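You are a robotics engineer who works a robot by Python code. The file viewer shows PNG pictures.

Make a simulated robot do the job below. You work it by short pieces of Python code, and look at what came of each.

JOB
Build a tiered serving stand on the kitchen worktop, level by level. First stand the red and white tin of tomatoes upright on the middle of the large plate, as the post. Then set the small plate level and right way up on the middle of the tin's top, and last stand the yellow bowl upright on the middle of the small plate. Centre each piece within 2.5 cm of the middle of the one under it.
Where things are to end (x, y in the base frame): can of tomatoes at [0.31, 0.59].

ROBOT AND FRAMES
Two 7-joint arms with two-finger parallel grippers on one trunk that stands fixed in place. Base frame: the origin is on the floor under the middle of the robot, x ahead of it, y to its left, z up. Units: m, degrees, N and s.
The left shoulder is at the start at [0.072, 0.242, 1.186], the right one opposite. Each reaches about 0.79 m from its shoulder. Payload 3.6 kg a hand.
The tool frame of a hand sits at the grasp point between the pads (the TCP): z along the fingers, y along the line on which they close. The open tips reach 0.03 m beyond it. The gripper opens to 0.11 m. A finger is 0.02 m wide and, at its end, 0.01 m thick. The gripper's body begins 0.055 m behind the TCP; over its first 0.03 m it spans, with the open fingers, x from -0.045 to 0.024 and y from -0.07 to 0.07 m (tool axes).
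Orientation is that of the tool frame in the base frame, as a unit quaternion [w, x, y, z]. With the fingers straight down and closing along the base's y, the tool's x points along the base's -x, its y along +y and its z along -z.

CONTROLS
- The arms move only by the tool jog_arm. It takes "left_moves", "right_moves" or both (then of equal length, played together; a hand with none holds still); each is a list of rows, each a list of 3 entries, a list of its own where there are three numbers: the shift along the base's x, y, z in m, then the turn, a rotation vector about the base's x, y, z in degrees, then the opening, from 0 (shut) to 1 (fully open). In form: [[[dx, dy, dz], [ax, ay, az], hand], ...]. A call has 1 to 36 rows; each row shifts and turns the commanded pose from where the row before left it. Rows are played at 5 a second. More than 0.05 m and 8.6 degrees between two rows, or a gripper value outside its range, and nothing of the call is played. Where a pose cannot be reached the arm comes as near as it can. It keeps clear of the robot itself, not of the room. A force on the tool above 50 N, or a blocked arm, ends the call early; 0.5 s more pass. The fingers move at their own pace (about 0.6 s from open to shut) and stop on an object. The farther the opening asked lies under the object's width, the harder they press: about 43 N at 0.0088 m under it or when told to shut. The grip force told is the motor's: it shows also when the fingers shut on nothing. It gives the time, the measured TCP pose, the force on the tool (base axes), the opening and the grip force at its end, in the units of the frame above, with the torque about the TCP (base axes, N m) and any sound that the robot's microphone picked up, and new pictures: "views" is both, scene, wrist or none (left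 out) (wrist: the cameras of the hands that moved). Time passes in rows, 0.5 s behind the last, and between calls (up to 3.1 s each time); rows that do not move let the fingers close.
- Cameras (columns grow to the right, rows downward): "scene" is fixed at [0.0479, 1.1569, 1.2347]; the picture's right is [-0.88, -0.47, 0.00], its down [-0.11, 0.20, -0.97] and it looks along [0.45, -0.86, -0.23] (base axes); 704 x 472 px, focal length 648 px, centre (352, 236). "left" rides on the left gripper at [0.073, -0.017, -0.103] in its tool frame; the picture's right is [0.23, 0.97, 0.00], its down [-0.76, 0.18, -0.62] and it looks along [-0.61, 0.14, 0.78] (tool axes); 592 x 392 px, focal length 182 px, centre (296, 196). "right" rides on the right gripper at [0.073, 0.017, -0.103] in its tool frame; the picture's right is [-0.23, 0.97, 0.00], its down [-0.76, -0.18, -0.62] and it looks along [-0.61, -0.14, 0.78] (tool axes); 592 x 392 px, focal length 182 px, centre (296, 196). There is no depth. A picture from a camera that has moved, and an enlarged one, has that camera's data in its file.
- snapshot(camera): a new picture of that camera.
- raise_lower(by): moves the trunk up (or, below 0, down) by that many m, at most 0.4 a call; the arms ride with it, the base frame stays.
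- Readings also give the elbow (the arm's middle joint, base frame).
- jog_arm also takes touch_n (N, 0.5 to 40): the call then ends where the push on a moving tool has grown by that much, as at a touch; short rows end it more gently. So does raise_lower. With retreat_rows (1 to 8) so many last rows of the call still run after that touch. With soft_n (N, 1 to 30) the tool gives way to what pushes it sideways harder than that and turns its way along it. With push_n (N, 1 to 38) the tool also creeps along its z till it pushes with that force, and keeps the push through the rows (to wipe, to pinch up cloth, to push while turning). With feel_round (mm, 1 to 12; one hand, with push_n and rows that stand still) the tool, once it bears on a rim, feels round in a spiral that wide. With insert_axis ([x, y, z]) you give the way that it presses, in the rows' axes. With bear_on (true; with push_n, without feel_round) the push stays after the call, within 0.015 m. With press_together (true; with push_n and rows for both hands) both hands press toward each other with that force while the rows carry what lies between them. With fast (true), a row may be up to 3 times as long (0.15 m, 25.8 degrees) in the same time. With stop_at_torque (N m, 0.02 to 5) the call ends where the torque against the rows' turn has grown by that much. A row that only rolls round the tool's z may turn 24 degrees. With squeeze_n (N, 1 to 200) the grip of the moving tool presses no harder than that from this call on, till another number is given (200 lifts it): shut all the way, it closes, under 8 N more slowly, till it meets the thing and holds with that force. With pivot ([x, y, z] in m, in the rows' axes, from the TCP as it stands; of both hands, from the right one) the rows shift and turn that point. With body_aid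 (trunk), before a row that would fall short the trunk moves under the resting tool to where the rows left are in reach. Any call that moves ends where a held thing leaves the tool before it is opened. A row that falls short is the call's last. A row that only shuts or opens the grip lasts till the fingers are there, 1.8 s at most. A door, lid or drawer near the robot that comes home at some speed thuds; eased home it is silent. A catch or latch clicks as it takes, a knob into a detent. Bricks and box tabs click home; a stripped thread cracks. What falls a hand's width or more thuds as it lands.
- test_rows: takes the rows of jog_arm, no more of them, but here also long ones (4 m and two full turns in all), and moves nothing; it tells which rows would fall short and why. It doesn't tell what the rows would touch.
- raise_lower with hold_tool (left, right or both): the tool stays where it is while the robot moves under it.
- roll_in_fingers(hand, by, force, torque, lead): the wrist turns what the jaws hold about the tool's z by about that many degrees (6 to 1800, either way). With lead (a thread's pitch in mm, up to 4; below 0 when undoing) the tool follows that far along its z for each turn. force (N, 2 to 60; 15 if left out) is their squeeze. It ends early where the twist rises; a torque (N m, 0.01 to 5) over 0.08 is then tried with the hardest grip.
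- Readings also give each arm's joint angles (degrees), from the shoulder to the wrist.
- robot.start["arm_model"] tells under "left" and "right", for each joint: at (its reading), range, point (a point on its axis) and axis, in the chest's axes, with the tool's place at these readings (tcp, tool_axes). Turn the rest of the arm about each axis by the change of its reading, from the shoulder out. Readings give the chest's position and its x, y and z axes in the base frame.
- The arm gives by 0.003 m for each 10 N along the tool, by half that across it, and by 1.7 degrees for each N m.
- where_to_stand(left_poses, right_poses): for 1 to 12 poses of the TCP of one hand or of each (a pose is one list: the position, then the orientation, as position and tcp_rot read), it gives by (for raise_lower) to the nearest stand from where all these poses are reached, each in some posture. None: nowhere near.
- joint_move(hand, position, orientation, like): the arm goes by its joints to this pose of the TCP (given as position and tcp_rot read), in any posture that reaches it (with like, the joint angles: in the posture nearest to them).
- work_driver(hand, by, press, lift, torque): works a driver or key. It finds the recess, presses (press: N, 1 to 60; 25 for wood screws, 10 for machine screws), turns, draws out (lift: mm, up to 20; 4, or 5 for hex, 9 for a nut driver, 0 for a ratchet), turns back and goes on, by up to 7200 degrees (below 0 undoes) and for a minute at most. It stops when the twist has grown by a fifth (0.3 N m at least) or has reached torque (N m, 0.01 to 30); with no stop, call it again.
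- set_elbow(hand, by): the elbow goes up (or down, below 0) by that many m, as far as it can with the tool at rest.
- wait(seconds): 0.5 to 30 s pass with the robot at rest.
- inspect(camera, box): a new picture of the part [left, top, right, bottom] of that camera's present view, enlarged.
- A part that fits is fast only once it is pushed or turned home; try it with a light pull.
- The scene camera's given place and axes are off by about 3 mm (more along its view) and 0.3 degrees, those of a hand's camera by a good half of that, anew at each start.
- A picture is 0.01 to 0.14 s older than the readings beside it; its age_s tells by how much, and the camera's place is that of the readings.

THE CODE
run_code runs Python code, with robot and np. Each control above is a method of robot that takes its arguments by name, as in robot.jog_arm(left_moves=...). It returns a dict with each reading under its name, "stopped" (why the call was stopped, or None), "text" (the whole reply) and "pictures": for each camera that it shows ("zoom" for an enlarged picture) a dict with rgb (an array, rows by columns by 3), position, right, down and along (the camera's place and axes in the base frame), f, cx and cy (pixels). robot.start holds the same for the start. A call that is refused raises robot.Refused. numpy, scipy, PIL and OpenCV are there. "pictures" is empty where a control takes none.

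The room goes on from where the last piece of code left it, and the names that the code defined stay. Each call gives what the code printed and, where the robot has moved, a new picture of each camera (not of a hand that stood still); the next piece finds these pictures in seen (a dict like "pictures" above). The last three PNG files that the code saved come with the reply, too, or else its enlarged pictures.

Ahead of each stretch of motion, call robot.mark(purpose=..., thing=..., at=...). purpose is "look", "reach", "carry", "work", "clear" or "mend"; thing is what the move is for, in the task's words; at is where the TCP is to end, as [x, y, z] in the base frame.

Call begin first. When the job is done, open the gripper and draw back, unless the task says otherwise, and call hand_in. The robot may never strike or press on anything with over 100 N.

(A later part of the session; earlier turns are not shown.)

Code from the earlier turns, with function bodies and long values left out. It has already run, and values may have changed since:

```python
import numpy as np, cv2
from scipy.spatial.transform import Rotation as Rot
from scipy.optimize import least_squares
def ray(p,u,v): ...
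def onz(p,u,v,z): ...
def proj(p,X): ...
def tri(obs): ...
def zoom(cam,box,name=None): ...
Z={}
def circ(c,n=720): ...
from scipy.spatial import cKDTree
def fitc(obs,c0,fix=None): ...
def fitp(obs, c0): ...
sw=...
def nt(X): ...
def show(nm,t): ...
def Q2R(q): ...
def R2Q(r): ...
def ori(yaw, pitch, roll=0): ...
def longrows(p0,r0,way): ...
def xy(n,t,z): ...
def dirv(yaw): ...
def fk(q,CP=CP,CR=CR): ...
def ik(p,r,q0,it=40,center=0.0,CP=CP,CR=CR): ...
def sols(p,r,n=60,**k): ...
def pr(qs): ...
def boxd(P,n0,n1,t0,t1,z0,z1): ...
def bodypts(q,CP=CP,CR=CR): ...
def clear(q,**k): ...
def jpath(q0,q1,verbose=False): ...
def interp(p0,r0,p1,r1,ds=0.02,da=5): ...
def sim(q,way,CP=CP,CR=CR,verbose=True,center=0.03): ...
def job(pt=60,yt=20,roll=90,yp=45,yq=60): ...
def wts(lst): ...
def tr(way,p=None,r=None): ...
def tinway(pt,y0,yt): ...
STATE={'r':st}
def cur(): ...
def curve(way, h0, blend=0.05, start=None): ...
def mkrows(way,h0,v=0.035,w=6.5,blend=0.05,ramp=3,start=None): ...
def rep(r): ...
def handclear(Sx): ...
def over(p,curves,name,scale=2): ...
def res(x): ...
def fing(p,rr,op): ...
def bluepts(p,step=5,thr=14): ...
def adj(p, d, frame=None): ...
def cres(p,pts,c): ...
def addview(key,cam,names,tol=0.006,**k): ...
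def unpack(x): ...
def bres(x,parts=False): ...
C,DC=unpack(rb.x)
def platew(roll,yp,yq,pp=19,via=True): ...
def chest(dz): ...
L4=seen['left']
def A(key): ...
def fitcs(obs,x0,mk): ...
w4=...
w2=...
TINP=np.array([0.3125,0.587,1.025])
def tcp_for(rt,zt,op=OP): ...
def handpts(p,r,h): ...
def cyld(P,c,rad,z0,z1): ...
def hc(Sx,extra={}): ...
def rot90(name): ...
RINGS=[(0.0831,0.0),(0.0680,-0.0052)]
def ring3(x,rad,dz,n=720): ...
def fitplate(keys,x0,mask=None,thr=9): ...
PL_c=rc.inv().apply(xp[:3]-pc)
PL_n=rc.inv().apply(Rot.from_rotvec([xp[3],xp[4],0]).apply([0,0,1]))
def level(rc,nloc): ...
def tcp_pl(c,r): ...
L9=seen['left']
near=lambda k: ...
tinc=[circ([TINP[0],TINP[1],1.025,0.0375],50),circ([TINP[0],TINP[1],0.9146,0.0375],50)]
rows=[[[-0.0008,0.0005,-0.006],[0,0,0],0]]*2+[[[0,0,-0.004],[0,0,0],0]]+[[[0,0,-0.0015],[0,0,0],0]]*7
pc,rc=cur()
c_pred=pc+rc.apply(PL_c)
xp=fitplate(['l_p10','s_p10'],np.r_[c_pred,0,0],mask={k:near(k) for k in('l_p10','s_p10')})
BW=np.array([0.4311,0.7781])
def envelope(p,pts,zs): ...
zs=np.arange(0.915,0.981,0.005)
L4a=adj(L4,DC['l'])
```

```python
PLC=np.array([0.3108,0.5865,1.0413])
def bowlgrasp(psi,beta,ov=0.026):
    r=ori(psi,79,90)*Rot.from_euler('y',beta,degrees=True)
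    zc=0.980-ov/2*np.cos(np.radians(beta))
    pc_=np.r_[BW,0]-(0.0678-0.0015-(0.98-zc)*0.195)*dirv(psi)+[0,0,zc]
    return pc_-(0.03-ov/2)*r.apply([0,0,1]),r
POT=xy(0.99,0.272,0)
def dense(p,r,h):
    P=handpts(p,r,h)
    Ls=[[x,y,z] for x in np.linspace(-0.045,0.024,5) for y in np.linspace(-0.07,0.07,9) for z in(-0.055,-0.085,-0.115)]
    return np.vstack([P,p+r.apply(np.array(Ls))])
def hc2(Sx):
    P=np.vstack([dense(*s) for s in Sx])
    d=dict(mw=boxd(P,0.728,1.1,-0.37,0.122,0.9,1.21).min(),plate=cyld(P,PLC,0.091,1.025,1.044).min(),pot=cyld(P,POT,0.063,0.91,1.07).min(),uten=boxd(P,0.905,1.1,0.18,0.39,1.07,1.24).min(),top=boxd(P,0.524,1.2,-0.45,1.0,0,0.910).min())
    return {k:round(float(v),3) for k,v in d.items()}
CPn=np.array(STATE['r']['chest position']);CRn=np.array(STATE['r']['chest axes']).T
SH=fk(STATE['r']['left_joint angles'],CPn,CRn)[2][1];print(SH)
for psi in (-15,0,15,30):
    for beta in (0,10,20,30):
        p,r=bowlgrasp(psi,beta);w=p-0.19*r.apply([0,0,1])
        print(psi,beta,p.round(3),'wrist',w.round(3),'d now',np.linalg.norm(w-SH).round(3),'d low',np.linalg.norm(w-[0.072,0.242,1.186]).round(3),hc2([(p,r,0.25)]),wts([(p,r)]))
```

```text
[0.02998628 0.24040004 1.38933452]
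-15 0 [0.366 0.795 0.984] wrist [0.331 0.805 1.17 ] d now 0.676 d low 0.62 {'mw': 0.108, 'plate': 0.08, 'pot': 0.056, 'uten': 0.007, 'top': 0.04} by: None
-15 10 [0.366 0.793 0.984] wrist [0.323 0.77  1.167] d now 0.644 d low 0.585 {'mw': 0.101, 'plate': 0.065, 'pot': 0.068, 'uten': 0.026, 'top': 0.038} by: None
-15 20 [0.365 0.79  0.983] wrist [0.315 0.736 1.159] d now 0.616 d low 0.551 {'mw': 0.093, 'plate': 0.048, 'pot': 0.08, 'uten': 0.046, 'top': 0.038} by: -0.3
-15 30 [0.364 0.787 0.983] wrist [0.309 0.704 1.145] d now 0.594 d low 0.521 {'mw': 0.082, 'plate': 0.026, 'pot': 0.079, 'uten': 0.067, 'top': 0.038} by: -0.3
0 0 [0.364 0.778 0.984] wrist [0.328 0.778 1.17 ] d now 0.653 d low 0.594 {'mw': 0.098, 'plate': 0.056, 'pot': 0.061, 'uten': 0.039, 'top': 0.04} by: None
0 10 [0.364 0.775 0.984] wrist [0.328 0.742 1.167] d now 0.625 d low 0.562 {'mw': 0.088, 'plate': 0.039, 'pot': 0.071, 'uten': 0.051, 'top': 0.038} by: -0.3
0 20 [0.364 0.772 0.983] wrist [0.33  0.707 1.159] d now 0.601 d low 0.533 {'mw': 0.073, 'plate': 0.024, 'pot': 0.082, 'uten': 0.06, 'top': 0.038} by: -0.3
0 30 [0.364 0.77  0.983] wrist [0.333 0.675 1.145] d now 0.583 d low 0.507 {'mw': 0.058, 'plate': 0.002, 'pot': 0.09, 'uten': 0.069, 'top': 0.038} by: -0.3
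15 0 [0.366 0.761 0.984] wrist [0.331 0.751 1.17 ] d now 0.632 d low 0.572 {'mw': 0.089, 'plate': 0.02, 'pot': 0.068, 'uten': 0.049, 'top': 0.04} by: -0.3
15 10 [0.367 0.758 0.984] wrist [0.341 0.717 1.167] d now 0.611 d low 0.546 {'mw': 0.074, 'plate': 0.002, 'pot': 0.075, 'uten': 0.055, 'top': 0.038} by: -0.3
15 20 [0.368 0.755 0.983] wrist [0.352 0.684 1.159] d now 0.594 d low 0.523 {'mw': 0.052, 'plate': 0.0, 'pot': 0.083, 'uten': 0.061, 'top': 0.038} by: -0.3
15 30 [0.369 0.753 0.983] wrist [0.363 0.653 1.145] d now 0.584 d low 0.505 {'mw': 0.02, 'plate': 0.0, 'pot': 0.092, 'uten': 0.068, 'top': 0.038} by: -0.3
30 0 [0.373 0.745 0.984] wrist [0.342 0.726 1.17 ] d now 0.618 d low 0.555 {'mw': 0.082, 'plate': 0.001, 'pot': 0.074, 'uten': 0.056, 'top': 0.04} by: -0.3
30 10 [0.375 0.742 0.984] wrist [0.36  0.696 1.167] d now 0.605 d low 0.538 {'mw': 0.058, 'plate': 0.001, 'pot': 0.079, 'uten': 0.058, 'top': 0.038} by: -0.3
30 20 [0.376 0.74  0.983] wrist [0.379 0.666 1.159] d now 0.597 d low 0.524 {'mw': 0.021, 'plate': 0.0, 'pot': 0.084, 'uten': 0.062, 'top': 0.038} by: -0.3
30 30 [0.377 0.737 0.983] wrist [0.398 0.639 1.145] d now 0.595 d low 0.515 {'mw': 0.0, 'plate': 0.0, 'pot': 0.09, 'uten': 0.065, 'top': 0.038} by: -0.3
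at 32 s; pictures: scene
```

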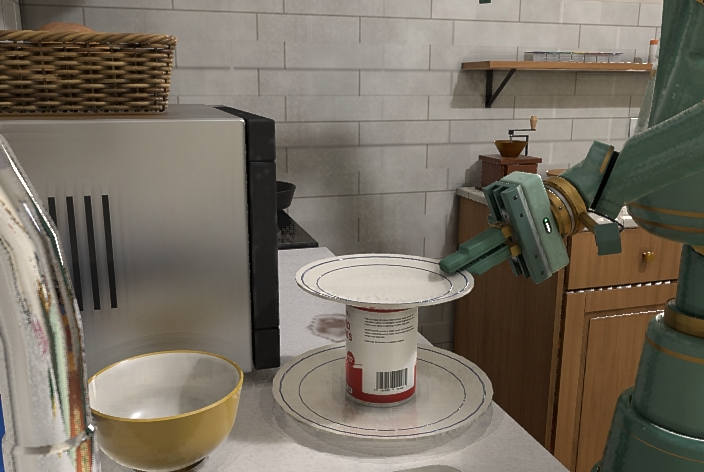

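```python
def onn(p,u,v,n):
    o,d=ray(p,u,v);e=np.array([1,1,0])/2**.5;return o+d*(n-o@e)/(d@e)
wall=nt(onz(A('l_bowl4'),125,284,0.91));print('wall foot',wall)
a=onn(L9,485,180,wall[0]);print('cupboard back',nt(a),'front',nt(onz(L9,562,250,a[2])))
pc,rc=cur();zc=rc.apply([0,0,1])
PB,RB=bowlgrasp(-6,20);zb=RB.apply([0,0,1]);print(PB,zb,hc2([(PB,RB,0.3)]))
preb=PB-0.085*zb
mid=Rot.from_rotvec((RB*rc.inv()).as_rotvec()*0.5)*rc
way=[(pc-0.05*zc,rc,0.25),(np.array([0.245,0.55,1.19]),mid,0.3),(preb+[0,0,0.2],RB,0.3)]
rows,Sx=mkrows(way,0.2,v=0.036,w=7.5,blend=[0.02,0.1])
print(len(rows),hc2(Sx[4:]),robot.test_rows(left_moves=rows)['text'])
print(hc2([(preb+[0,0,z],RB,0.3) for z in np.linspace(0,0.2,11)]+[(PB-s*zb,RB,0.3) for s in np.linspace(0,0.085,6)]))
def chest(dz):
    b=0.1456-0.593*dz;return np.array([0.0531-0.212*dz,0,1.189+dz]),Rot.from_euler('y',b).as_matrix()
qn=np.array(STATE['r']['left_joint angles'])
o=sim(qn,[('w%d'%i,w[0],w[1]) for i,w in enumerate(way)],CP=CPn,CR=CRn)
for dzf in (0,-0.05,-0.1):
    q=o[-1][1]
    for s in np.linspace(0,1,6):
        cp,cr=chest(0.2+(dzf-0.2)*s);q,e=ik(preb+[0,0,0.2*(1-s)],RB,q,40,CP=cp,CR=cr)
    print('dz',dzf,q.round(),e)
    Rp=Rot.from_euler('z',0,degrees=True)*RB;off=PB-np.r_[BW,0.91]
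    sim(q,[('grasp',PB,RB),('lift',PB+[-0.01,-0.01,0.15],RB),('over',np.r_[PLC[:2],1.06]+off,Rp),('place',np.r_[PLC[:2],1.03]+off,Rp),('back',np.r_[PLC[:2],1.03]+off-0.1*zb,Rp)],CP=cp,CR=cr)
```

```text
wall foot [1.1489 0.1218 0.91  ]
cupboard back [1.1489 0.0968 1.4882] front [0.8339 0.0928 1.4882]
[0.36389307 0.77931736 0.98346527] [ 0.21407041  0.32140438 -0.92242782] {'mw': 0.081, 'plate': 0.035, 'pot': 0.081, 'uten': 0.059, 'top': 0.037}
15 {'mw': 0.108, 'plate': 0.05, 'pot': 0.208, 'uten': 0.094, 'top': 0.183} left hand would fall short: row 5 (row 5: joint 1, 4 at its end (1 is at the shoulder); short by 0.022 m and 5.0 degrees; another posture of the arm reaches the last pose; with body_aid the robot looks for a place from which the rows are in reach)
{'mw': 0.074, 'plate': 0.033, 'pot': 0.081, 'uten': 0.059, 'top': 0.037}
  w0        [-58  55   3 137 -10 -95  45] m 7 e 0.0 elb [-0.11  0.5   1.28] {'mw': 0.162, 'top': 0.071}
  w1        [-50  43  58 141  64 -95 -37] m 0 e 0.006 elb [-0.13  0.47  1.25] {'mw': 0.119, 'top': 0.103}
  w2        [-23  89  36  68 102 -98 -88] m 7 e 0.0 elb [0.06 0.55 1.39] {'mw': 0.083, 'top': 0.221}
dz 0 [ -16.   78.   51.   76.   97. -112.  -85.] 3.1525511535610025e-06
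  grasp     [-13  82  28  64  95 -86 -97] m 50 e 0.0 elb [0.09 0.55 1.15] {'mw': 0.077, 'top': 0.028}
  lift      [  -6   89   42   64  104 -116  -88] m 48 e 0.0 elb [0.1  0.55 1.19] {'mw': 0.082, 'top': 0.047}
  over      [ -56   63  101  123  138 -148  -36] m 10 e 0.0 elb [-0.03  0.53  1.14] {'mw': 0.066, 'top': 0.172}
  place     [ -52   60   93  126  129 -142  -41] m 12 e 0.0 elb [-0.04  0.53  1.12] {'mw': 0.112, 'top': 0.148}
  back      [ -66   65  126  125  164 -164  -15] m 0 e 0.042 elb [-0.04  0.53  1.17] {'mw': 0.116, 'top': 0.163}
dz -0.05 [ -12.   81.   56.   75.  102. -123.  -81.] 8.603547488088657e-06
  grasp     [-12  81  41  66  96 -99 -94] m 45 e 0.0 elb [0.09 0.55 1.1 ] {'mw': 0.077, 'top': 0.028}
  lift      [  -5   94   48   60  109 -123  -86] m 41 e 0.0 elb [0.11 0.55 1.17] {'mw': 0.082, 'top': 0.047}
  over      [ -66   66  118  119  153 -158  -28] m 0 e 0.001 elb [-0.02  0.54  1.12] {'mw': 0.066, 'top': 0.146}
  place     [ -61   63  109  122  143 -150  -35] m 3 e 0.0 elb [-0.03  0.53  1.11] {'mw': 0.112, 'top': 0.148}
  back      [ -66   61  144  119  164 -163  -19] m 0 e 0.141 elb [-0.05  0.52  1.13] {'mw': 0.116, 'top': 0.163}
dz -0.1 [  -8.   85.   60.   72.  108. -133.  -78.] 1.868311367238616e-05
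  grasp     [ -11   83   49   66   99 -110  -91] m 35 e 0.0 elb [0.1  0.55 1.06] {'mw': 0.077, 'top': 0.028}
  lift      [  -4  100   51   53  113 -128  -87] m 36 e 0.0 elb [0.13 0.54 1.15] {'mw': 0.082, 'top': 0.047}
  over      [  75  129  -35  113  143 -121  -59] m 0 e 0.0 elb [-0.06  0.5   1.19] {'mw': 0.066, 'top': 0.132}
  place     [  79  129  -42  118  138 -116  -60] m 18 e 0.0 elb [-0.07  0.5   1.18] {'mw': 0.112, 'top': 0.148}
  back      [  65  139  -24  110  156 -121  -62] m 8 e 0.0 elb [-0.07  0.45  1.24] {'mw': 0.116, 'top': 0.163}
at 32 s; pictures: scene
```

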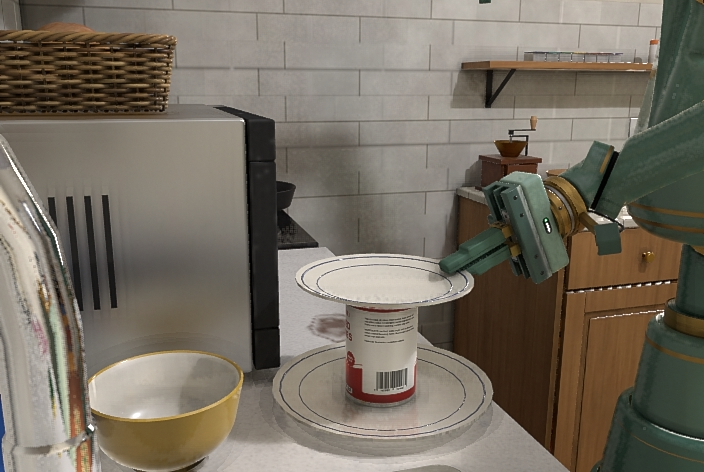

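```python
def part(s): return Rot.from_rotvec((RB*rc.inv()).as_rotvec()*s)*rc
best=[]
for via,s in [([0.225,0.58,1.15],0.45),([0.22,0.60,1.14],0.5),([0.24,0.58,1.16],0.5),([0.25,0.60,1.17],0.55),([0.21,0.62,1.14],0.55)]:
    way=[(pc-0.042*zc,rc,0.25),(np.array(via),part(s),0.3),(preb+[0,0,0.17],RB,0.3)]
    rows,Sx=mkrows(way,0.2,v=0.036,w=7.5,blend=[0.015,0.08])
    print(via,s,len(rows),[hc2([x])['plate'] for x in Sx[:8]],robot.test_rows(left_moves=rows)['text'][:130])
print(tr([(w[0],w[1]) for w in way]+[(preb,RB),(PB,RB)],pc,rc))
for dzf in (0.03,0):
  for dyaw in (-30,0,25):
    q=np.array([-23,89,36,68,102,-98,-88.])
    for s in np.linspace(0,1,6):
        cp,cr=chest(0.2+(dzf-0.2)*s);q,e=ik(preb+[0,0,0.2*(1-s)],RB,q,40,CP=cp,CR=cr)
    print('dz',dzf,'dyaw',dyaw)
    Yw=Rot.from_euler('z',dyaw,degrees=True);Rp=Yw*RB;off=Yw.apply(PB-np.r_[BW,0.91])
    sim(q,[('grasp',PB,RB),('lift',PB+[-0.01,-0.01,0.15],RB),('over',np.r_[PLC[:2],1.06]+off,Rp),('place',np.r_[PLC[:2],1.03]+off,Rp),('back',np.r_[PLC[:2],1.03]+off-0.06*Rp.apply([0,0,1]),Rp)],CP=cp,CR=cr)
```

```text
[0.225, 0.58, 1.15] 0.45 14 [0.004, 0.014, 0.02, 0.018, 0.036, 0.055, 0.072, 0.088] every row is in reach
[0.22, 0.6, 1.14] 0.5 15 [0.004, 0.013, 0.021, 0.011, 0.021, 0.036, 0.052, 0.068] every row is in reach
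[0.24, 0.58, 1.16] 0.5 15 [0.004, 0.012, 0.021, 0.015, 0.031, 0.049, 0.067, 0.083] every row is in reach
[0.25, 0.6, 1.17] 0.55 14 [0.004, 0.014, 0.018, 0.017, 0.036, 0.056, 0.075, 0.092] every row is in reach
[0.21, 0.62, 1.14] 0.55 15 [0.004, 0.013, 0.021, 0.01, 0.019, 0.032, 0.047, 0.064] every row is in reach
SHORT: row 5 (row 5: joint 1 at its end (1 is at the shoulder); short by 0.071 m and 0.0 degrees; another posture of the arm reaches the last pose; )
dz 0.03 dyaw -30
  grasp     [-11  86  13  62  99 -75 -99] m 48 e 0.0 elb [0.09 0.55 1.19] {'mw': 0.077, 'top': 0.028}
  lift      [  -6   87   38   66  102 -111  -89] m 53 e 0.0 elb [0.09 0.55 1.21] {'mw': 0.082, 'top': 0.047}
  over      [ -38   60   86  113  129 -140  -82] m 22 e 0.0 elb [-0.03  0.53  1.12] {'mw': 0.075, 'top': 0.178}
  place     [ -37   56   82  115  122 -134  -88] m 27 e 0.0 elb [-0.03  0.52  1.11] {'mw': 0.109, 'top': 0.148}
  back      [ -50   59   99  115  135 -139  -81] m 16 e 0.0 elb [-0.05  0.52  1.15] {'mw': 0.115, 'top': 0.162}
dz 0.03 dyaw 0
  grasp     [-11  86  13  62  99 -75 -99] m 48 e 0.0 elb [0.09 0.55 1.19] {'mw': 0.077, 'top': 0.028}
  lift      [  -6   87   38   66  102 -111  -89] m 53 e 0.0 elb [0.09 0.55 1.21] {'mw': 0.082, 'top': 0.047}
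  over      [ -51   61   91  125  130 -144  -40] m 15 e 0.0 elb [-0.04  0.53  1.15] {'mw': 0.066, 'top': 0.178}
  place     [ -47   58   84  127  122 -139  -44] m 17 e 0.0 elb [-0.05  0.52  1.13] {'mw': 0.112, 'top': 0.148}
  back      [ -61   61  103  128  138 -145  -34] m 5 e 0.0 elb [-0.05  0.53  1.18] {'mw': 0.115, 'top': 0.162}
dz 0.03 dyaw 25
  grasp     [-11  86  13  62  99 -75 -99] m 48 e 0.0 elb [0.09 0.55 1.19] {'mw': 0.077, 'top': 0.028}
  lift      [  -6   87   38   66  102 -111  -89] m 53 e 0.0 elb [0.09 0.55 1.21] {'mw': 0.082, 'top': 0.047}
  over      [ -65   68   97  129  140 -153    3] m 1 e 0.0 elb [-0.02  0.54  1.19] {'mw': 0.054, 'top': 0.178}
  place     [ -58   66   87  130  131 -148   -1] m 5 e 0.0 elb [-0.03  0.54  1.17] {'mw': 0.113, 'top': 0.148}
  back      [ -66   70  107  131  158 -164   20] m 0 e 0.026 elb [-0.01  0.54  1.2 ] {'mw': 0.114, 'top': 0.162}
dz 0 dyaw -30
  grasp     [-13  82  28  64  95 -86 -97] m 50 e 0.0 elb [0.09 0.55 1.15] {'mw': 0.077, 'top': 0.028}
  lift      [  -6   89   42   64  104 -116  -88] m 48 e 0.0 elb [0.1  0.55 1.19] {'mw': 0.082, 'top': 0.047}
  over      [ -42   63   94  112  137 -145  -78] m 16 e 0.0 elb [-0.02  0.53  1.11] {'mw': 0.075, 'top': 0.165}
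  place     [ -41   59   89  114  129 -138  -84] m 23 e 0.0 elb [-0.03  0.52  1.1 ] {'mw': 0.109, 'top': 0.148}
  back      [ -56   62  107  113  142 -143  -78] m 10 e 0.0 elb [-0.04  0.53  1.14] {'mw': 0.115, 'top': 0.162}
dz 0 dyaw 0
  grasp     [-13  82  28  64  95 -86 -97] m 50 e 0.0 elb [0.09 0.55 1.15] {'mw': 0.077, 'top': 0.028}
  lift      [  -6   89   42   64  104 -116  -88] m 48 e 0.0 elb [0.1  0.55 1.19] {'mw': 0.082, 'top': 0.047}
  over      [ -56   63  101  123  138 -148  -36] m 10 e 0.0 elb [-0.03  0.53  1.14] {'mw': 0.066, 'top': 0.172}
  place     [ -52   60   93  126  129 -142  -41] m 12 e 0.0 elb [-0.04  0.53  1.12] {'mw': 0.112, 'top': 0.148}
  back      [ -66   63  113  126  147 -150  -31] m 0 e 0.0 elb [-0.04  0.53  1.17] {'mw': 0.115, 'top': 0.162}
dz 0 dyaw 25
  grasp     [-13  82  28  64  95 -86 -97] m 50 e 0.0 elb [0.09 0.55 1.15] {'mw': 0.077, 'top': 0.028}
  lift      [  -6   89   42   64  104 -116  -88] m 48 e 0.0 elb [0.1  0.55 1.19] {'mw': 0.082, 'top': 0.047}
  over      [ -66   69  106  127  154 -164   13] m 0 e 0.011 elb [-0.01  0.54  1.17] {'mw': 0.054, 'top': 0.178}
  place     [ -63   67   97  129  141 -155    4] m 1 e 0.0 elb [-0.02  0.54  1.16] {'mw': 0.113, 'top': 0.148}
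  back      [ -66   69  122  129  164 -164   22] m 0 e 0.097 elb [-0.01  0.54  1.18] {'mw': 0.114, 'top': 0.162}
at 32 s; pictures: scene
```

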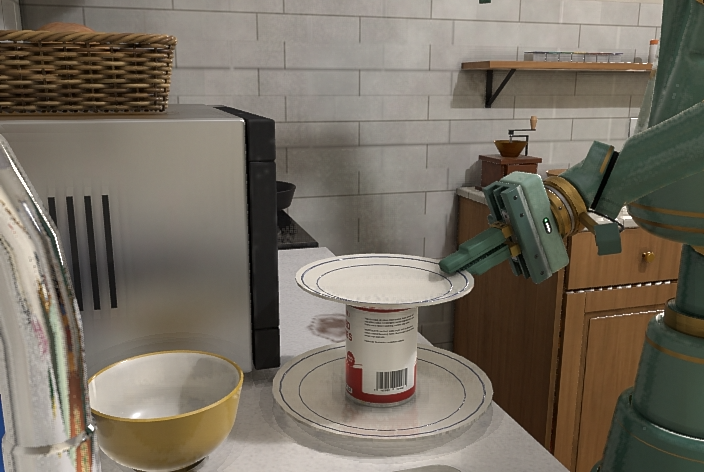

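```python
back=pc-0.05*zc
rows1=[[[0,0,0],[0,0,0],0.22]]+[[(-s*zc).tolist(),[0,0,0],0.22] for s in (0.008,0.014,0.016,0.012)]
way=[(np.array([0.222,0.57,1.16]),part(0.45),0.28),(preb+[0,0,0.18],RB,0.3)]
rows2,Sx=mkrows(way,0.22,v=0.036,w=7.5,blend=[0.08],start=(back,rc),ramp=2)
t=robot.test_rows(left_moves=rows1+rows2)['text'];print(len(rows2),[hc2([x])['plate'] for x in Sx[:6]],hc2(Sx),t)
if t.startswith('every'):
    robot.mark(purpose='clear',thing='small plate',at=back.tolist())
    r=rep(robot.jog_arm(left_moves=rows1))
    if r['stopped'] is None and r['left_opening']>0.02:
        robot.mark(purpose='reach',thing='yellow bowl',at=PB.tolist())
        r=rep(robot.jog_arm(left_moves=rows2))
```

```text
13 [0.03, 0.024, 0.032, 0.049, 0.068, 0.084] {'mw': 0.098, 'plate': 0.024, 'pot': 0.192, 'uten': 0.094, 'top': 0.133} every row is in reach
stopped: None | t 33.9
time_s: 33.9
left_position: [0.2172, 0.4769, 1.0682]
left_tcp_rot: [0.178, 0.312, 0.779, 0.514]
left_ft_force: [0.3, -0.4, 0.0]
left_torque: [0.0, 0.0, 0.0]
left_opening: 0.0244
left_gripper_force: 0.0
left_joint angles: [-57.1, 56.2, 1.3, 137.1, -9.2, -96.9, 46.0]
left_elbow: [-0.1042, 0.5032, 1.2759]
left joints allow a turn about the tool's z of: [260.0, -190.0]
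trunk travel left (down, up): [-0.503, 0.26]
chest position: [0.0107, -0.0011, 1.3897]
chest axes: [[0.9996, 0.0, -0.0271], [0.0, 1.0, -0.0002], [0.0271, 0.0002, 0.9996]]
stopped: None | t 36.9
time_s: 36.9
left_position: [0.3474, 0.7512, 1.2437]
left_tcp_rot: [-0.047, 0.716, 0.671, 0.19]
left_ft_force: [0.3, -0.3, -0.4]
left_torque: [0.03, 0.0, -0.03]
left_opening: 0.0326
left_gripper_force: 0.1
left_joint angles: [-46.7, 88.5, 56.1, 69.2, 101.5, -93.7, -87.4]
left_elbow: [0.0536, 0.5542, 1.3838]
left joints allow a turn about the tool's z of: [80.0, -260.0]
trunk travel left (down, up): [-0.503, 0.26]
chest position: [0.0103, 0.0004, 1.388]
chest axes: [[0.9996, 0.0, -0.0278], [-0.0001, 1.0, -0.0003], [0.0278, 0.0003, 0.9996]]
at 37 s; pictures: scene, left
```

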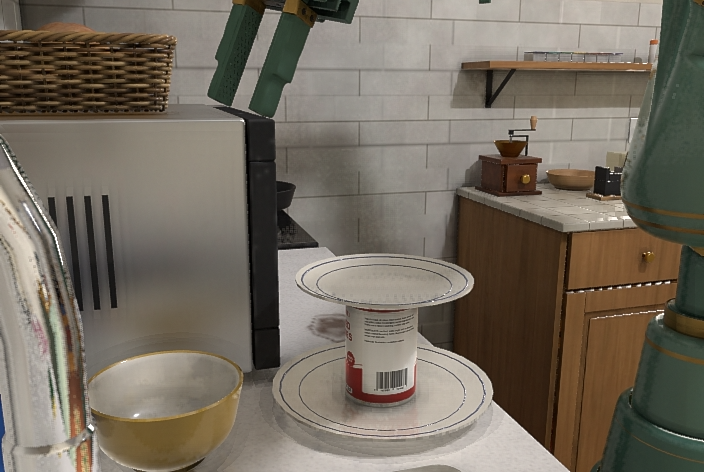

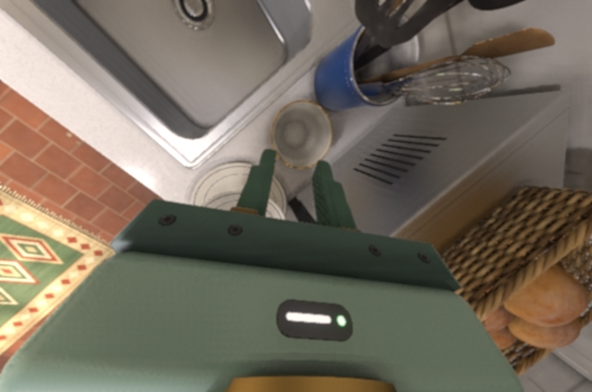

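```python
L11=seen['left'];print('cam',nt(L11['position']))
Z['l_b11']=zoom('left',[255,90,350,180])
Z['s_p11']=zoom('scene',[280,225,490,355])
c_pred=PLC.copy()
xp=fitplate(['s_p11'],np.r_[c_pred,0,0],mask={k:near(k) for k in('s_p11',)})
over(A('l_b11'),[circ([BW[0],BW[1],0.98,0.0678],60)],'o1',2)
robot.mark(purpose='reach',thing='yellow bowl',at=PB.tolist())
r=rep(robot.raise_lower(by=-0.18))
pc,rc=cur()
print(robot.test_rows(left_moves=longrows(pc,rc,[(PB,RB,0.3)]))['text'])
```

```text
cam [0.7761 0.3364 1.3591]
None (392, 592, 3) 790.8 267.7 461.7
None (472, 704, 3) 2173.7 241.4 55.0
[(308, 0.11)] centre [0.3105 0.5875 1.0413] tilt deg [ 0.04 -0.01]
stopped: None | t 39.6
time_s: 39.6
left_position: [0.3468, 0.7513, 1.063]
left_tcp_rot: [-0.047, 0.715, 0.67, 0.192]
left_ft_force: [0.1, 0.6, 0.2]
left_torque: [0.01, 0.0, 0.03]
left_opening: 0.0326
left_gripper_force: 0.1
left_joint angles: [-8.5, 75.5, 42.6, 76.1, 93.4, -111.4, -84.9]
left_elbow: [0.0667, 0.5501, 1.1459]
trunk travel left (down, up): [-0.323, 0.44]
chest position: [0.0458, 0.0001, 1.2101]
chest axes: [[0.9918, 0.0, -0.1277], [0.0, 1.0, -0.0002], [0.1277, 0.0002, 0.9918]]
every row is in reach
at 40 s; pictures: scene, right, left, o1.png
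```

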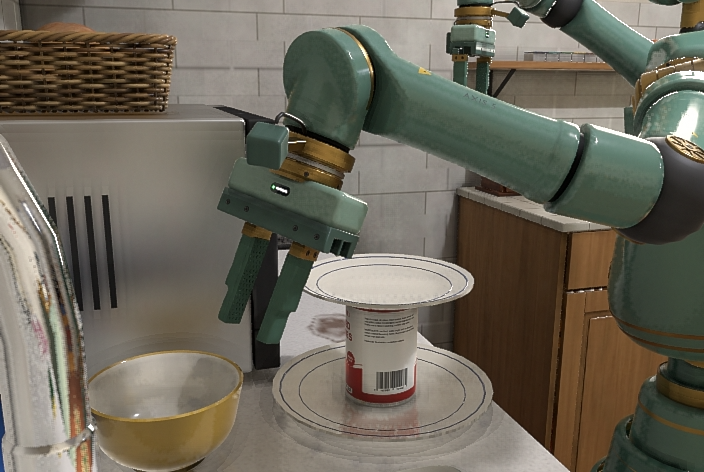

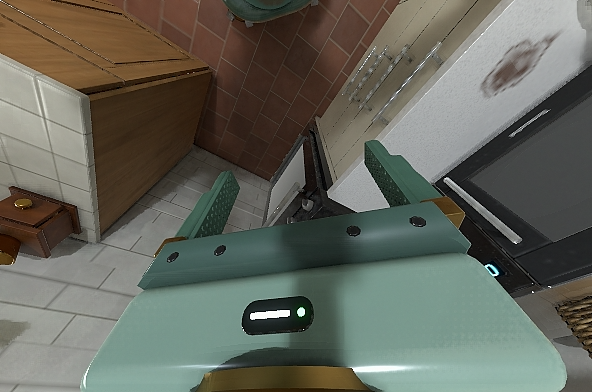

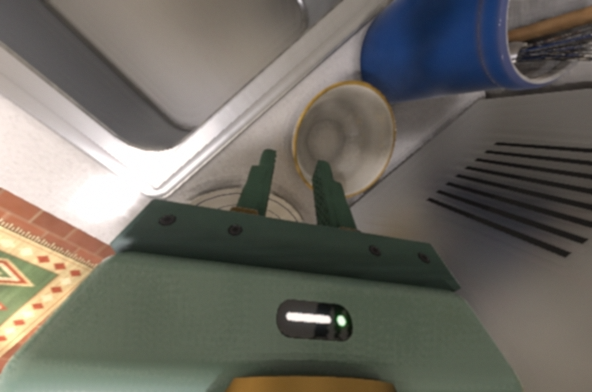

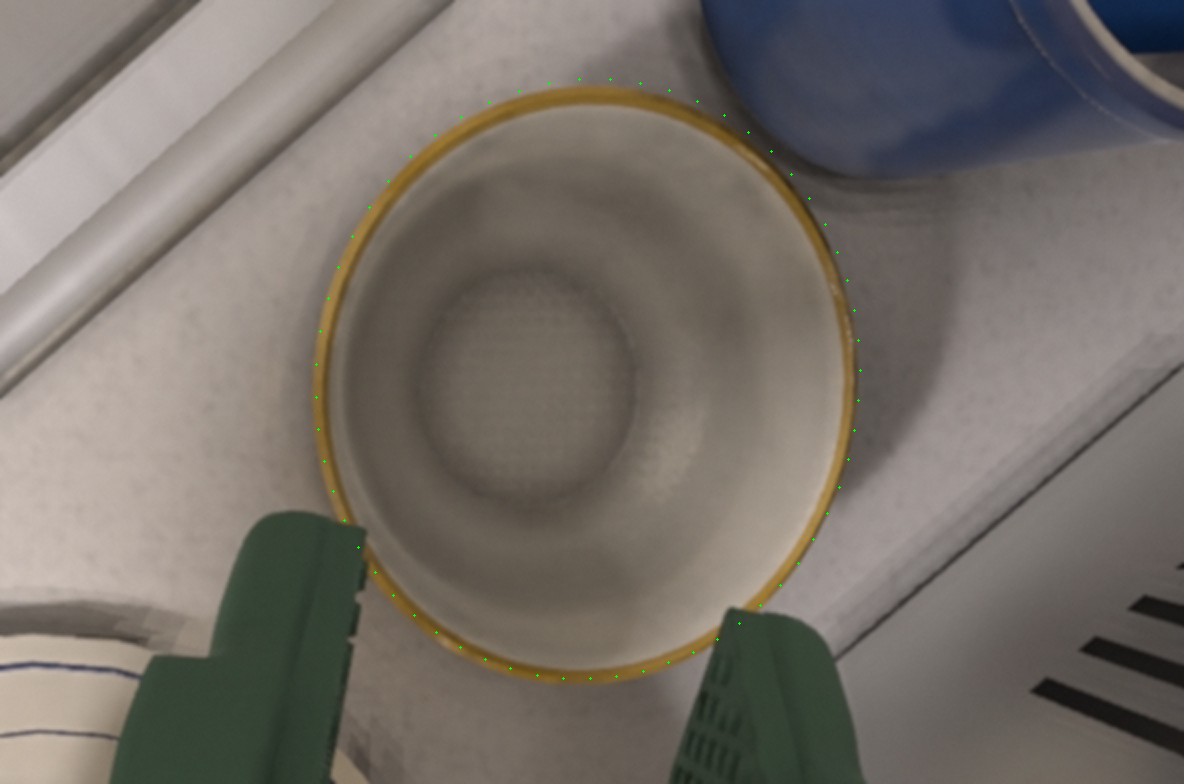

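```python
Z['l_b12']=zoom('left',[255,70,420,210])
def yellowpts(p,step=6,thr=28):
    im=p['rgb'].astype(float);b=(im[...,0]+im[...,1])/2-im[...,2]
    b=b-cv2.medianBlur(np.clip(b+100,0,255).astype(np.uint8),31).astype(float)+100
    ys,xs=np.nonzero(b>thr);w=b[ys,xs];pts=np.c_[xs+0.5,ys+0.5];T=cKDTree(pts);used=np.zeros(len(pts),bool);out=[]
    for i in np.argsort(-w):
        if used[i]:continue
        j=T.query_ball_point(pts[i],step);used[j]=True
        if len(j)>=6: out.append((pts[j]*w[j,None]).sum(0)/w[j].sum())
    return np.array(out)
obs=[]
for k in ('l_b11','l_b12'):
    pts=yellowpts(Z[k],step=8,thr=20);m=cKDTree(proj(A(k),circ([BW[0],BW[1],0.98,0.0665],2000))).query(pts)[0]<10;obs.append((A(k),pts[m],0,0.7));print(k,m.sum())
fb=fitcs(obs+[(A('s_bowl'),sw,1,2),(A('l_bowl4'),w4,1,0.7),(A('l_bowl2'),w2,1,0.7)],[0.431,0.777,0.98,0.066,0.0675],lambda x:[x[:4],[x[0],x[1],x[2]-0.0005,x[4]]]);print(fb)
print('close view only',fitcs(obs[1:],[0.431,0.777,0.066],lambda x:[[x[0],x[1],fb[0][2],x[2]]]))
BW=fb[0][:2].copy()
over(A('l_b12'),[circ(fb[0][:4],60)],'o1',2)
PB,RB=bowlgrasp(-6,20);zb=RB.apply([0,0,1]);print(PB)
for dyaw in (-30,-15,0):
    Yw=Rot.from_euler('z',dyaw,degrees=True);Rp=Yw*RB;off=Yw.apply(PB-np.r_[BW,0.91])
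    print(dyaw,tr([(PB,RB),(PB+[-0.01,-0.01,0.15],RB),(np.r_[PLC[:2],1.06]+off,Rp),(np.r_[PLC[:2],1.03]+off,Rp),(np.r_[PLC[:2],1.03]+off-0.06*Rp.apply([0,0,1]),Rp),(np.r_[PLC[:2],1.03]+off+[-0.1,0.0,0.1],Rp)],pc,rc))
```

```text
None (392, 592, 3) 508.3 179.8 352.8
l_b11 92
l_b12 89
(array([0.4295, 0.7763, 0.98  , 0.0657, 0.0673]), 2.21)
close view only (array([0.4288, 0.7759, 0.0655]), 0.84)
[0.36229307 0.77751736 0.98346527]
-30 every row is in reach
-15 every row is in reach
0 every row is in reach
at 40 s; pictures: scene, o1.png
```

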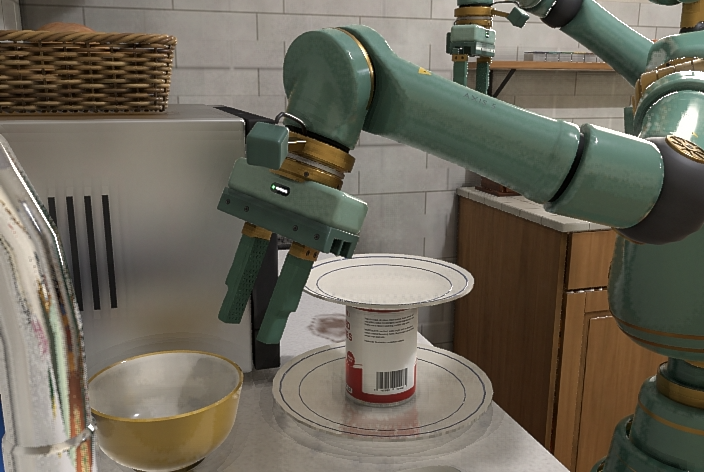

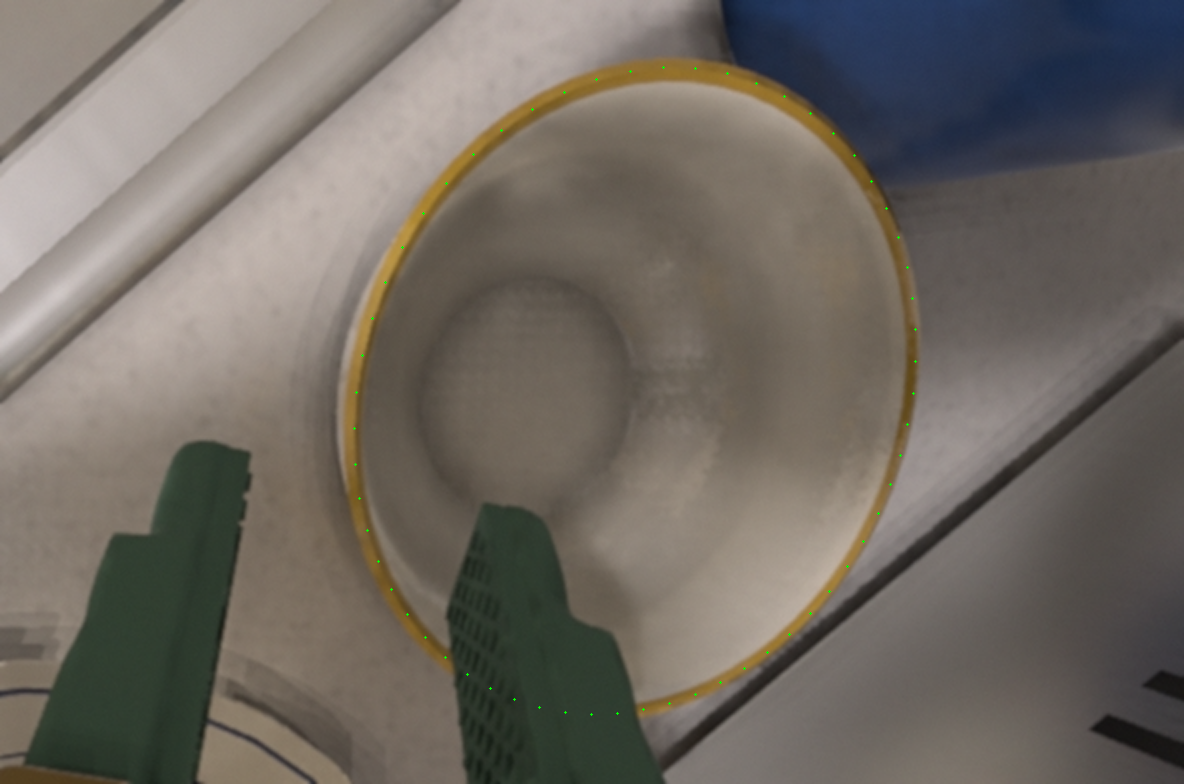

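```python
rows,Sx=mkrows([(PB-0.045*zb,RB,0.27),(PB,RB,0.2)],0.3,v=0.022,ramp=2,blend=0.02)
rows+=[[[0,0,0],[0,0,0],0.0]]
print(len(rows),hc2(Sx))
robot.mark(purpose='reach',thing='yellow bowl',at=PB.tolist())
r=rep(robot.jog_arm(left_moves=rows))
Z['s_b13']=zoom('scene',[70,300,310,472],'s_b13')
Z['l_b13']=zoom('left',[250,20,520,260],'l_b13')
```

```text
7 {'mw': 0.073, 'plate': 0.031, 'pot': 0.084, 'uten': 0.062, 'top': 0.038}
stopped: None | t 41.9
time_s: 41.9
left_position: [0.3615, 0.7759, 0.9836]
left_tcp_rot: [-0.045, 0.717, 0.669, 0.189]
left_ft_force: [0.3, 0.1, 1.0]
left_torque: [-0.04, 0.0, 0.0]
left_opening: 0.0052
left_gripper_force: 42.8
left_joint angles: [0.5, 76.8, 19.7, 63.9, 88.9, -89.5, -96.6]
left_elbow: [0.0848, 0.5507, 1.1451]
left joints allow a turn about the tool's z of: [70.0, -270.0]
trunk travel left (down, up): [-0.323, 0.44]
chest position: [0.0467, 0.0003, 1.209]
chest axes: [[0.9917, -0.0001, -0.1289], [0.0001, 1.0, -0.0002], [0.1289, 0.0002, 0.9917]]
s_b13 (472, 704, 3) 1779.3 796.6 -175.6
l_b13 (392, 592, 3) 296.5 150.6 287.5
at 42 s; pictures: scene, left, s_b13.png, l_b13.png
```

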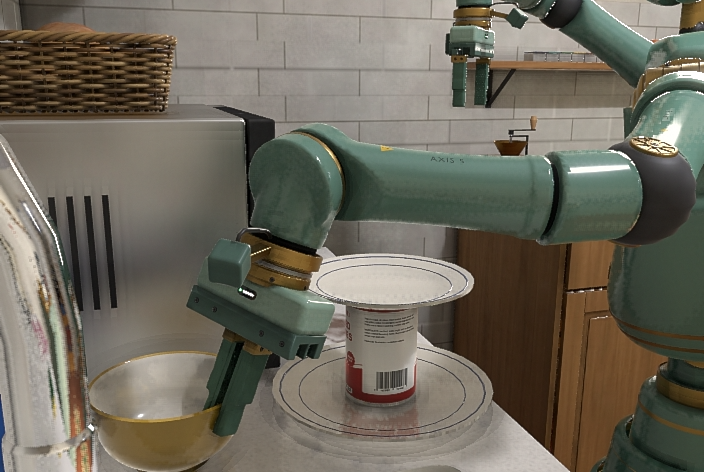

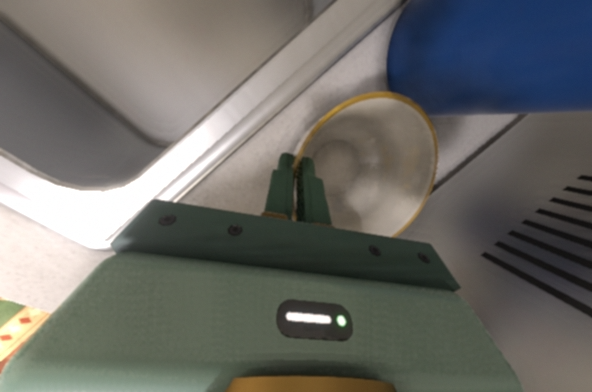

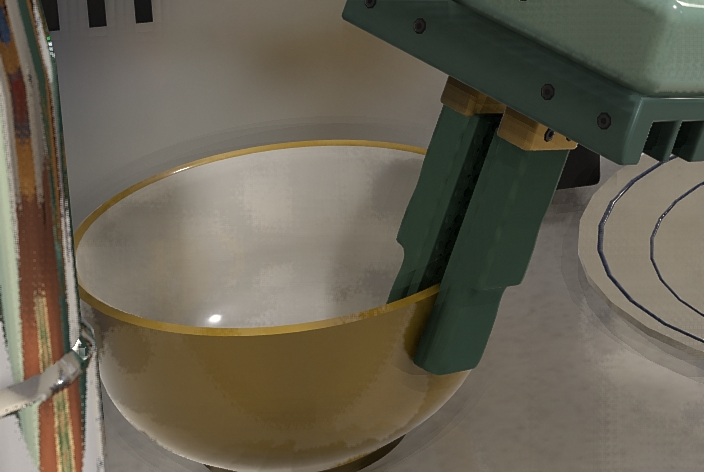

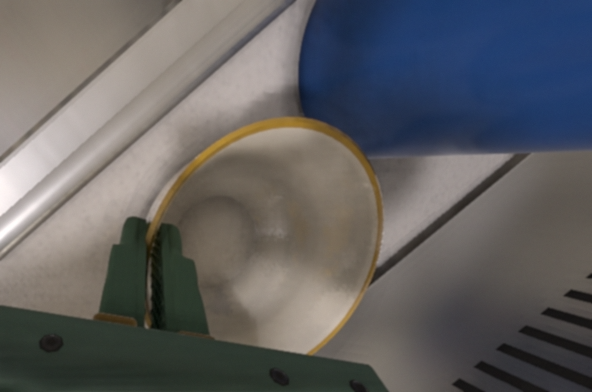

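```python
pc,rc=cur();PLC=np.array([0.3108,0.5872,1.0413])
BL=rc.inv().apply(np.r_[BW,0.91]-pc);BN=rc.inv().apply([0,0,1])
def tcp_b(c,r): return np.array(c)-r.apply(BL)
Yz=lambda a:Rot.from_euler('z',a,degrees=True)*rc
way=[(tcp_b(xy(0.835,0.247,1.08),Yz(-3)),Yz(-3),0),(tcp_b(xy(0.70,0.22,1.078),Yz(-13)),Yz(-13),0),(tcp_b([0.3115,0.587,1.056],Yz(-16)),Yz(-16),0)]
rows,Sx=mkrows(way,0,v=0.028,w=4,blend=[0.065,0.04],ramp=3)
shape=np.vstack([circ([0,0,z,r_],30) for z,r_ in[(0,0.035),(0.012,0.046),(0.025,0.057),(0.045,0.064),(0.07,0.068)]])
Pb=np.vstack([p+r.apply(BL)+shape for p,r,_ in Sx])
print(len(rows),hc2(Sx),'bowl: mw',boxd(Pb,0.728,1.1,-0.37,0.122,0.9,1.21).min().round(3),'pot',cyld(Pb,POT,0.06,0.91,1.07).min().round(3),'uten',boxd(Pb,0.905,1.1,0.29,0.39,1.12,1.24).min().round(3),'plate',cyld(Pb,PLC,0.091,1.025,1.044).min().round(3))
t=robot.test_rows(left_moves=rows+[[[0,0,-0.03],[0,0,0],0]])['text'];print(t)
print([nt(p+r.apply(BL)).round(3).tolist() for p,r,_ in Sx])
```

```text
16 {'mw': 0.08, 'plate': 0.031, 'pot': 0.085, 'uten': 0.063, 'top': 0.047} bowl: mw 0.033 pot 0.013 uten 0.021 plate 0.012
every row is in reach
[[0.852, 0.245, 0.917], [0.851, 0.245, 0.93], [0.848, 0.246, 0.95], [0.846, 0.246, 0.976], [0.843, 0.246, 1.002], [0.84, 0.246, 1.028], [0.829, 0.245, 1.053], [0.809, 0.241, 1.071], [0.782, 0.236, 1.078], [0.754, 0.23, 1.079], [0.726, 0.225, 1.078], [0.698, 0.218, 1.075], [0.672, 0.209, 1.068], [0.654, 0.202, 1.062], [0.642, 0.197, 1.058], [0.635, 0.195, 1.056]]
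at 42 s; pictures: scene
```

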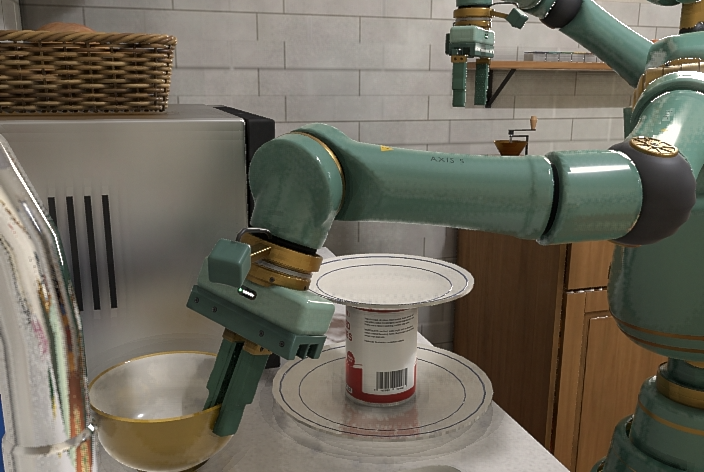

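```python
way[0]=(tcp_b(xy(0.828,0.247,1.082),Yz(-3)),Yz(-3),0);way[2]=(tcp_b([0.3115,0.587,1.058],Yz(-16)),Yz(-16),0)
rows,Sx=mkrows(way,0,v=0.028,w=4,blend=[0.055,0.04],ramp=3)
print(hc2(Sx))
t=robot.test_rows(left_moves=rows)['text'];print(t)
if t.startswith('every'):
    robot.mark(purpose='carry',thing='yellow bowl',at=tcp_b([0.3115,0.587,1.03],Yz(-16)).tolist())
    r=rep(robot.jog_arm(left_moves=rows))
    Z['s_b14']=zoom('scene',[280,140,490,320],'s_b14')
    Z['l_b14']=zoom('left',[230,50,480,260],'l_b14')
```

```text
{'mw': 0.08, 'plate': 0.031, 'pot': 0.086, 'uten': 0.063, 'top': 0.047}
every row is in reach
stopped: None | t 45.4
time_s: 45.4
left_position: [0.2474, 0.6069, 1.1304]
left_tcp_rot: [-0.019, 0.804, 0.562, 0.192]
left_ft_force: [0.0, 0.3, -2.8]
left_torque: [0.06, 0.16, 0.01]
left_opening: 0.0049
left_gripper_force: 43.1
left_joint angles: [-43.4, 60.5, 89.1, 119.0, 130.1, -143.0, -62.2]
left_elbow: [-0.0329, 0.5307, 1.1273]
left joints allow a turn about the tool's z of: [120.0, -240.0]
trunk travel left (down, up): [-0.323, 0.44]
chest position: [0.0461, 0.0003, 1.2118]
chest axes: [[0.9919, 0.0, -0.1267], [0.0, 1.0, -0.0005], [0.1267, 0.0005, 0.9919]]
s_b14 (472, 704, 3) 1700.3 265.5 251.7
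l_b14 (392, 592, 3) 338.9 185.9 272.5
at 45 s; pictures: scene, left, s_b14.png, l_b14.png
```

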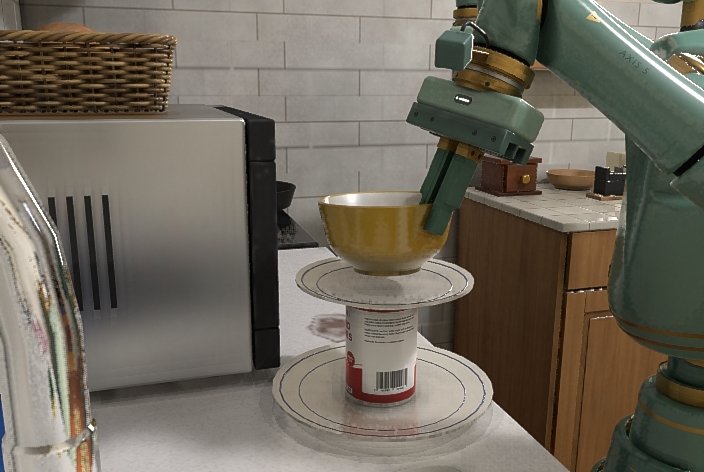

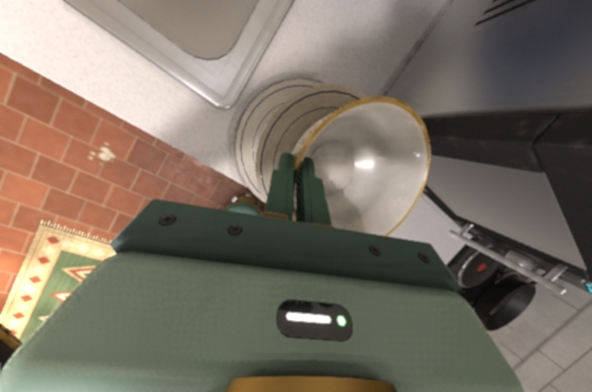

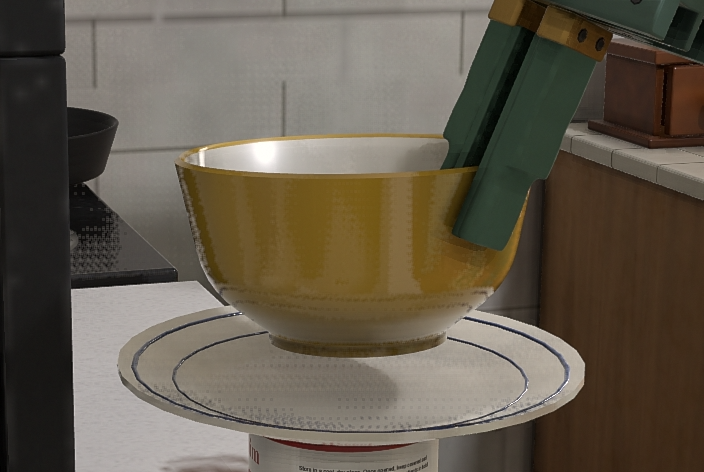

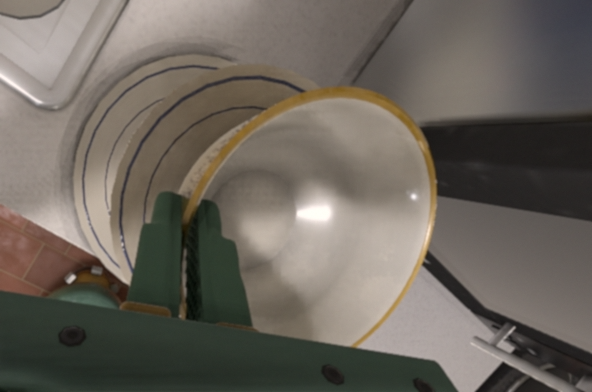

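```python
pc,rc=cur()
def fitrim(data,x0):
    # x: rim centre and tilt; data: (picture, points, radius, dz, sigma in mrad)
    def one(p,pts,rad,dz,x):
        Q=proj(p,ring3(x,rad,dz,1440));T=np.roll(Q,-1,0)-np.roll(Q,1,0);T/=np.linalg.norm(T,axis=1)[:,None]
        d,i=cKDTree(Q).query(pts);dd=np.array(pts)-Q[i];return (dd[:,0]*T[i,1]-dd[:,1]*T[i,0])/p['f']*1000
    x=np.array(x0,float)
    for fs in (8,2):
        r=least_squares(lambda x:np.concatenate([one(p,pts,rad,dz,x)/sg for p,pts,rad,dz,sg in data]),x,x_scale=[.001]*3+[.01]*2,loss='soft_l1',f_scale=fs);x=r.x
    print([round(float(np.median(np.abs(one(p,pts,rad,dz,x)))),2) for p,pts,rad,dz,_ in data],'rim centre',x[:3].round(4),'tilt',np.degrees(x[3:]).round(2),'foot',ring3(x,0,-0.07,1)[0].round(4))
    return x
Z['s_b14b']=zoom('scene',[310,175,460,285])
yl=yellowpts(Z['l_b14'],step=8,thr=25);yl=yl[(yl[:,0]>200)&(yl[:,1]>80)&(yl[:,1]<345)&~((yl[:,0]<260)&(yl[:,1]>195))]
rs_=[(176,161),(190,150),(230,141),(280,137),(340,135),(400,135),(440,136),(190,168),(230,173),(280,176),(340,177),(400,175),(450,171),(475,168)]
ft=[(272,345),(295,353),(330,357),(360,357),(395,355),(425,350),(445,342)]
x0=np.r_[pc+rc.apply(BL)+[0,0,0.066],0.0,0.05]
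xb=fitrim([(A('l_b14'),yl,0.0657,0,3.0),(A('s_b14'),rs_,0.0665,0,0.6),(A('s_b14'),ft,0.034,-0.07,0.8)],x0)
cs=[ring3(xb,0.0657,0,70),ring3(xb,0.034,-0.07,50),ring3(np.r_[PLC,0,0],0.0831,0,70),ring3(np.r_[PLC,0,0],0.068,-0.0052,70)]
over(A('s_b14b'),cs,'o1',2);over(A('l_b14'),cs,'o2',2)
```

```text
None (472, 704, 3) 2782.2 210.4 261.7
[0.83, 0.62, 0.25] rim centre [0.308  0.5883 1.1232] tilt [1.96 2.84] foot [0.3045 0.5907 1.0533]
at 45 s; pictures: o1.png, o2.png
```

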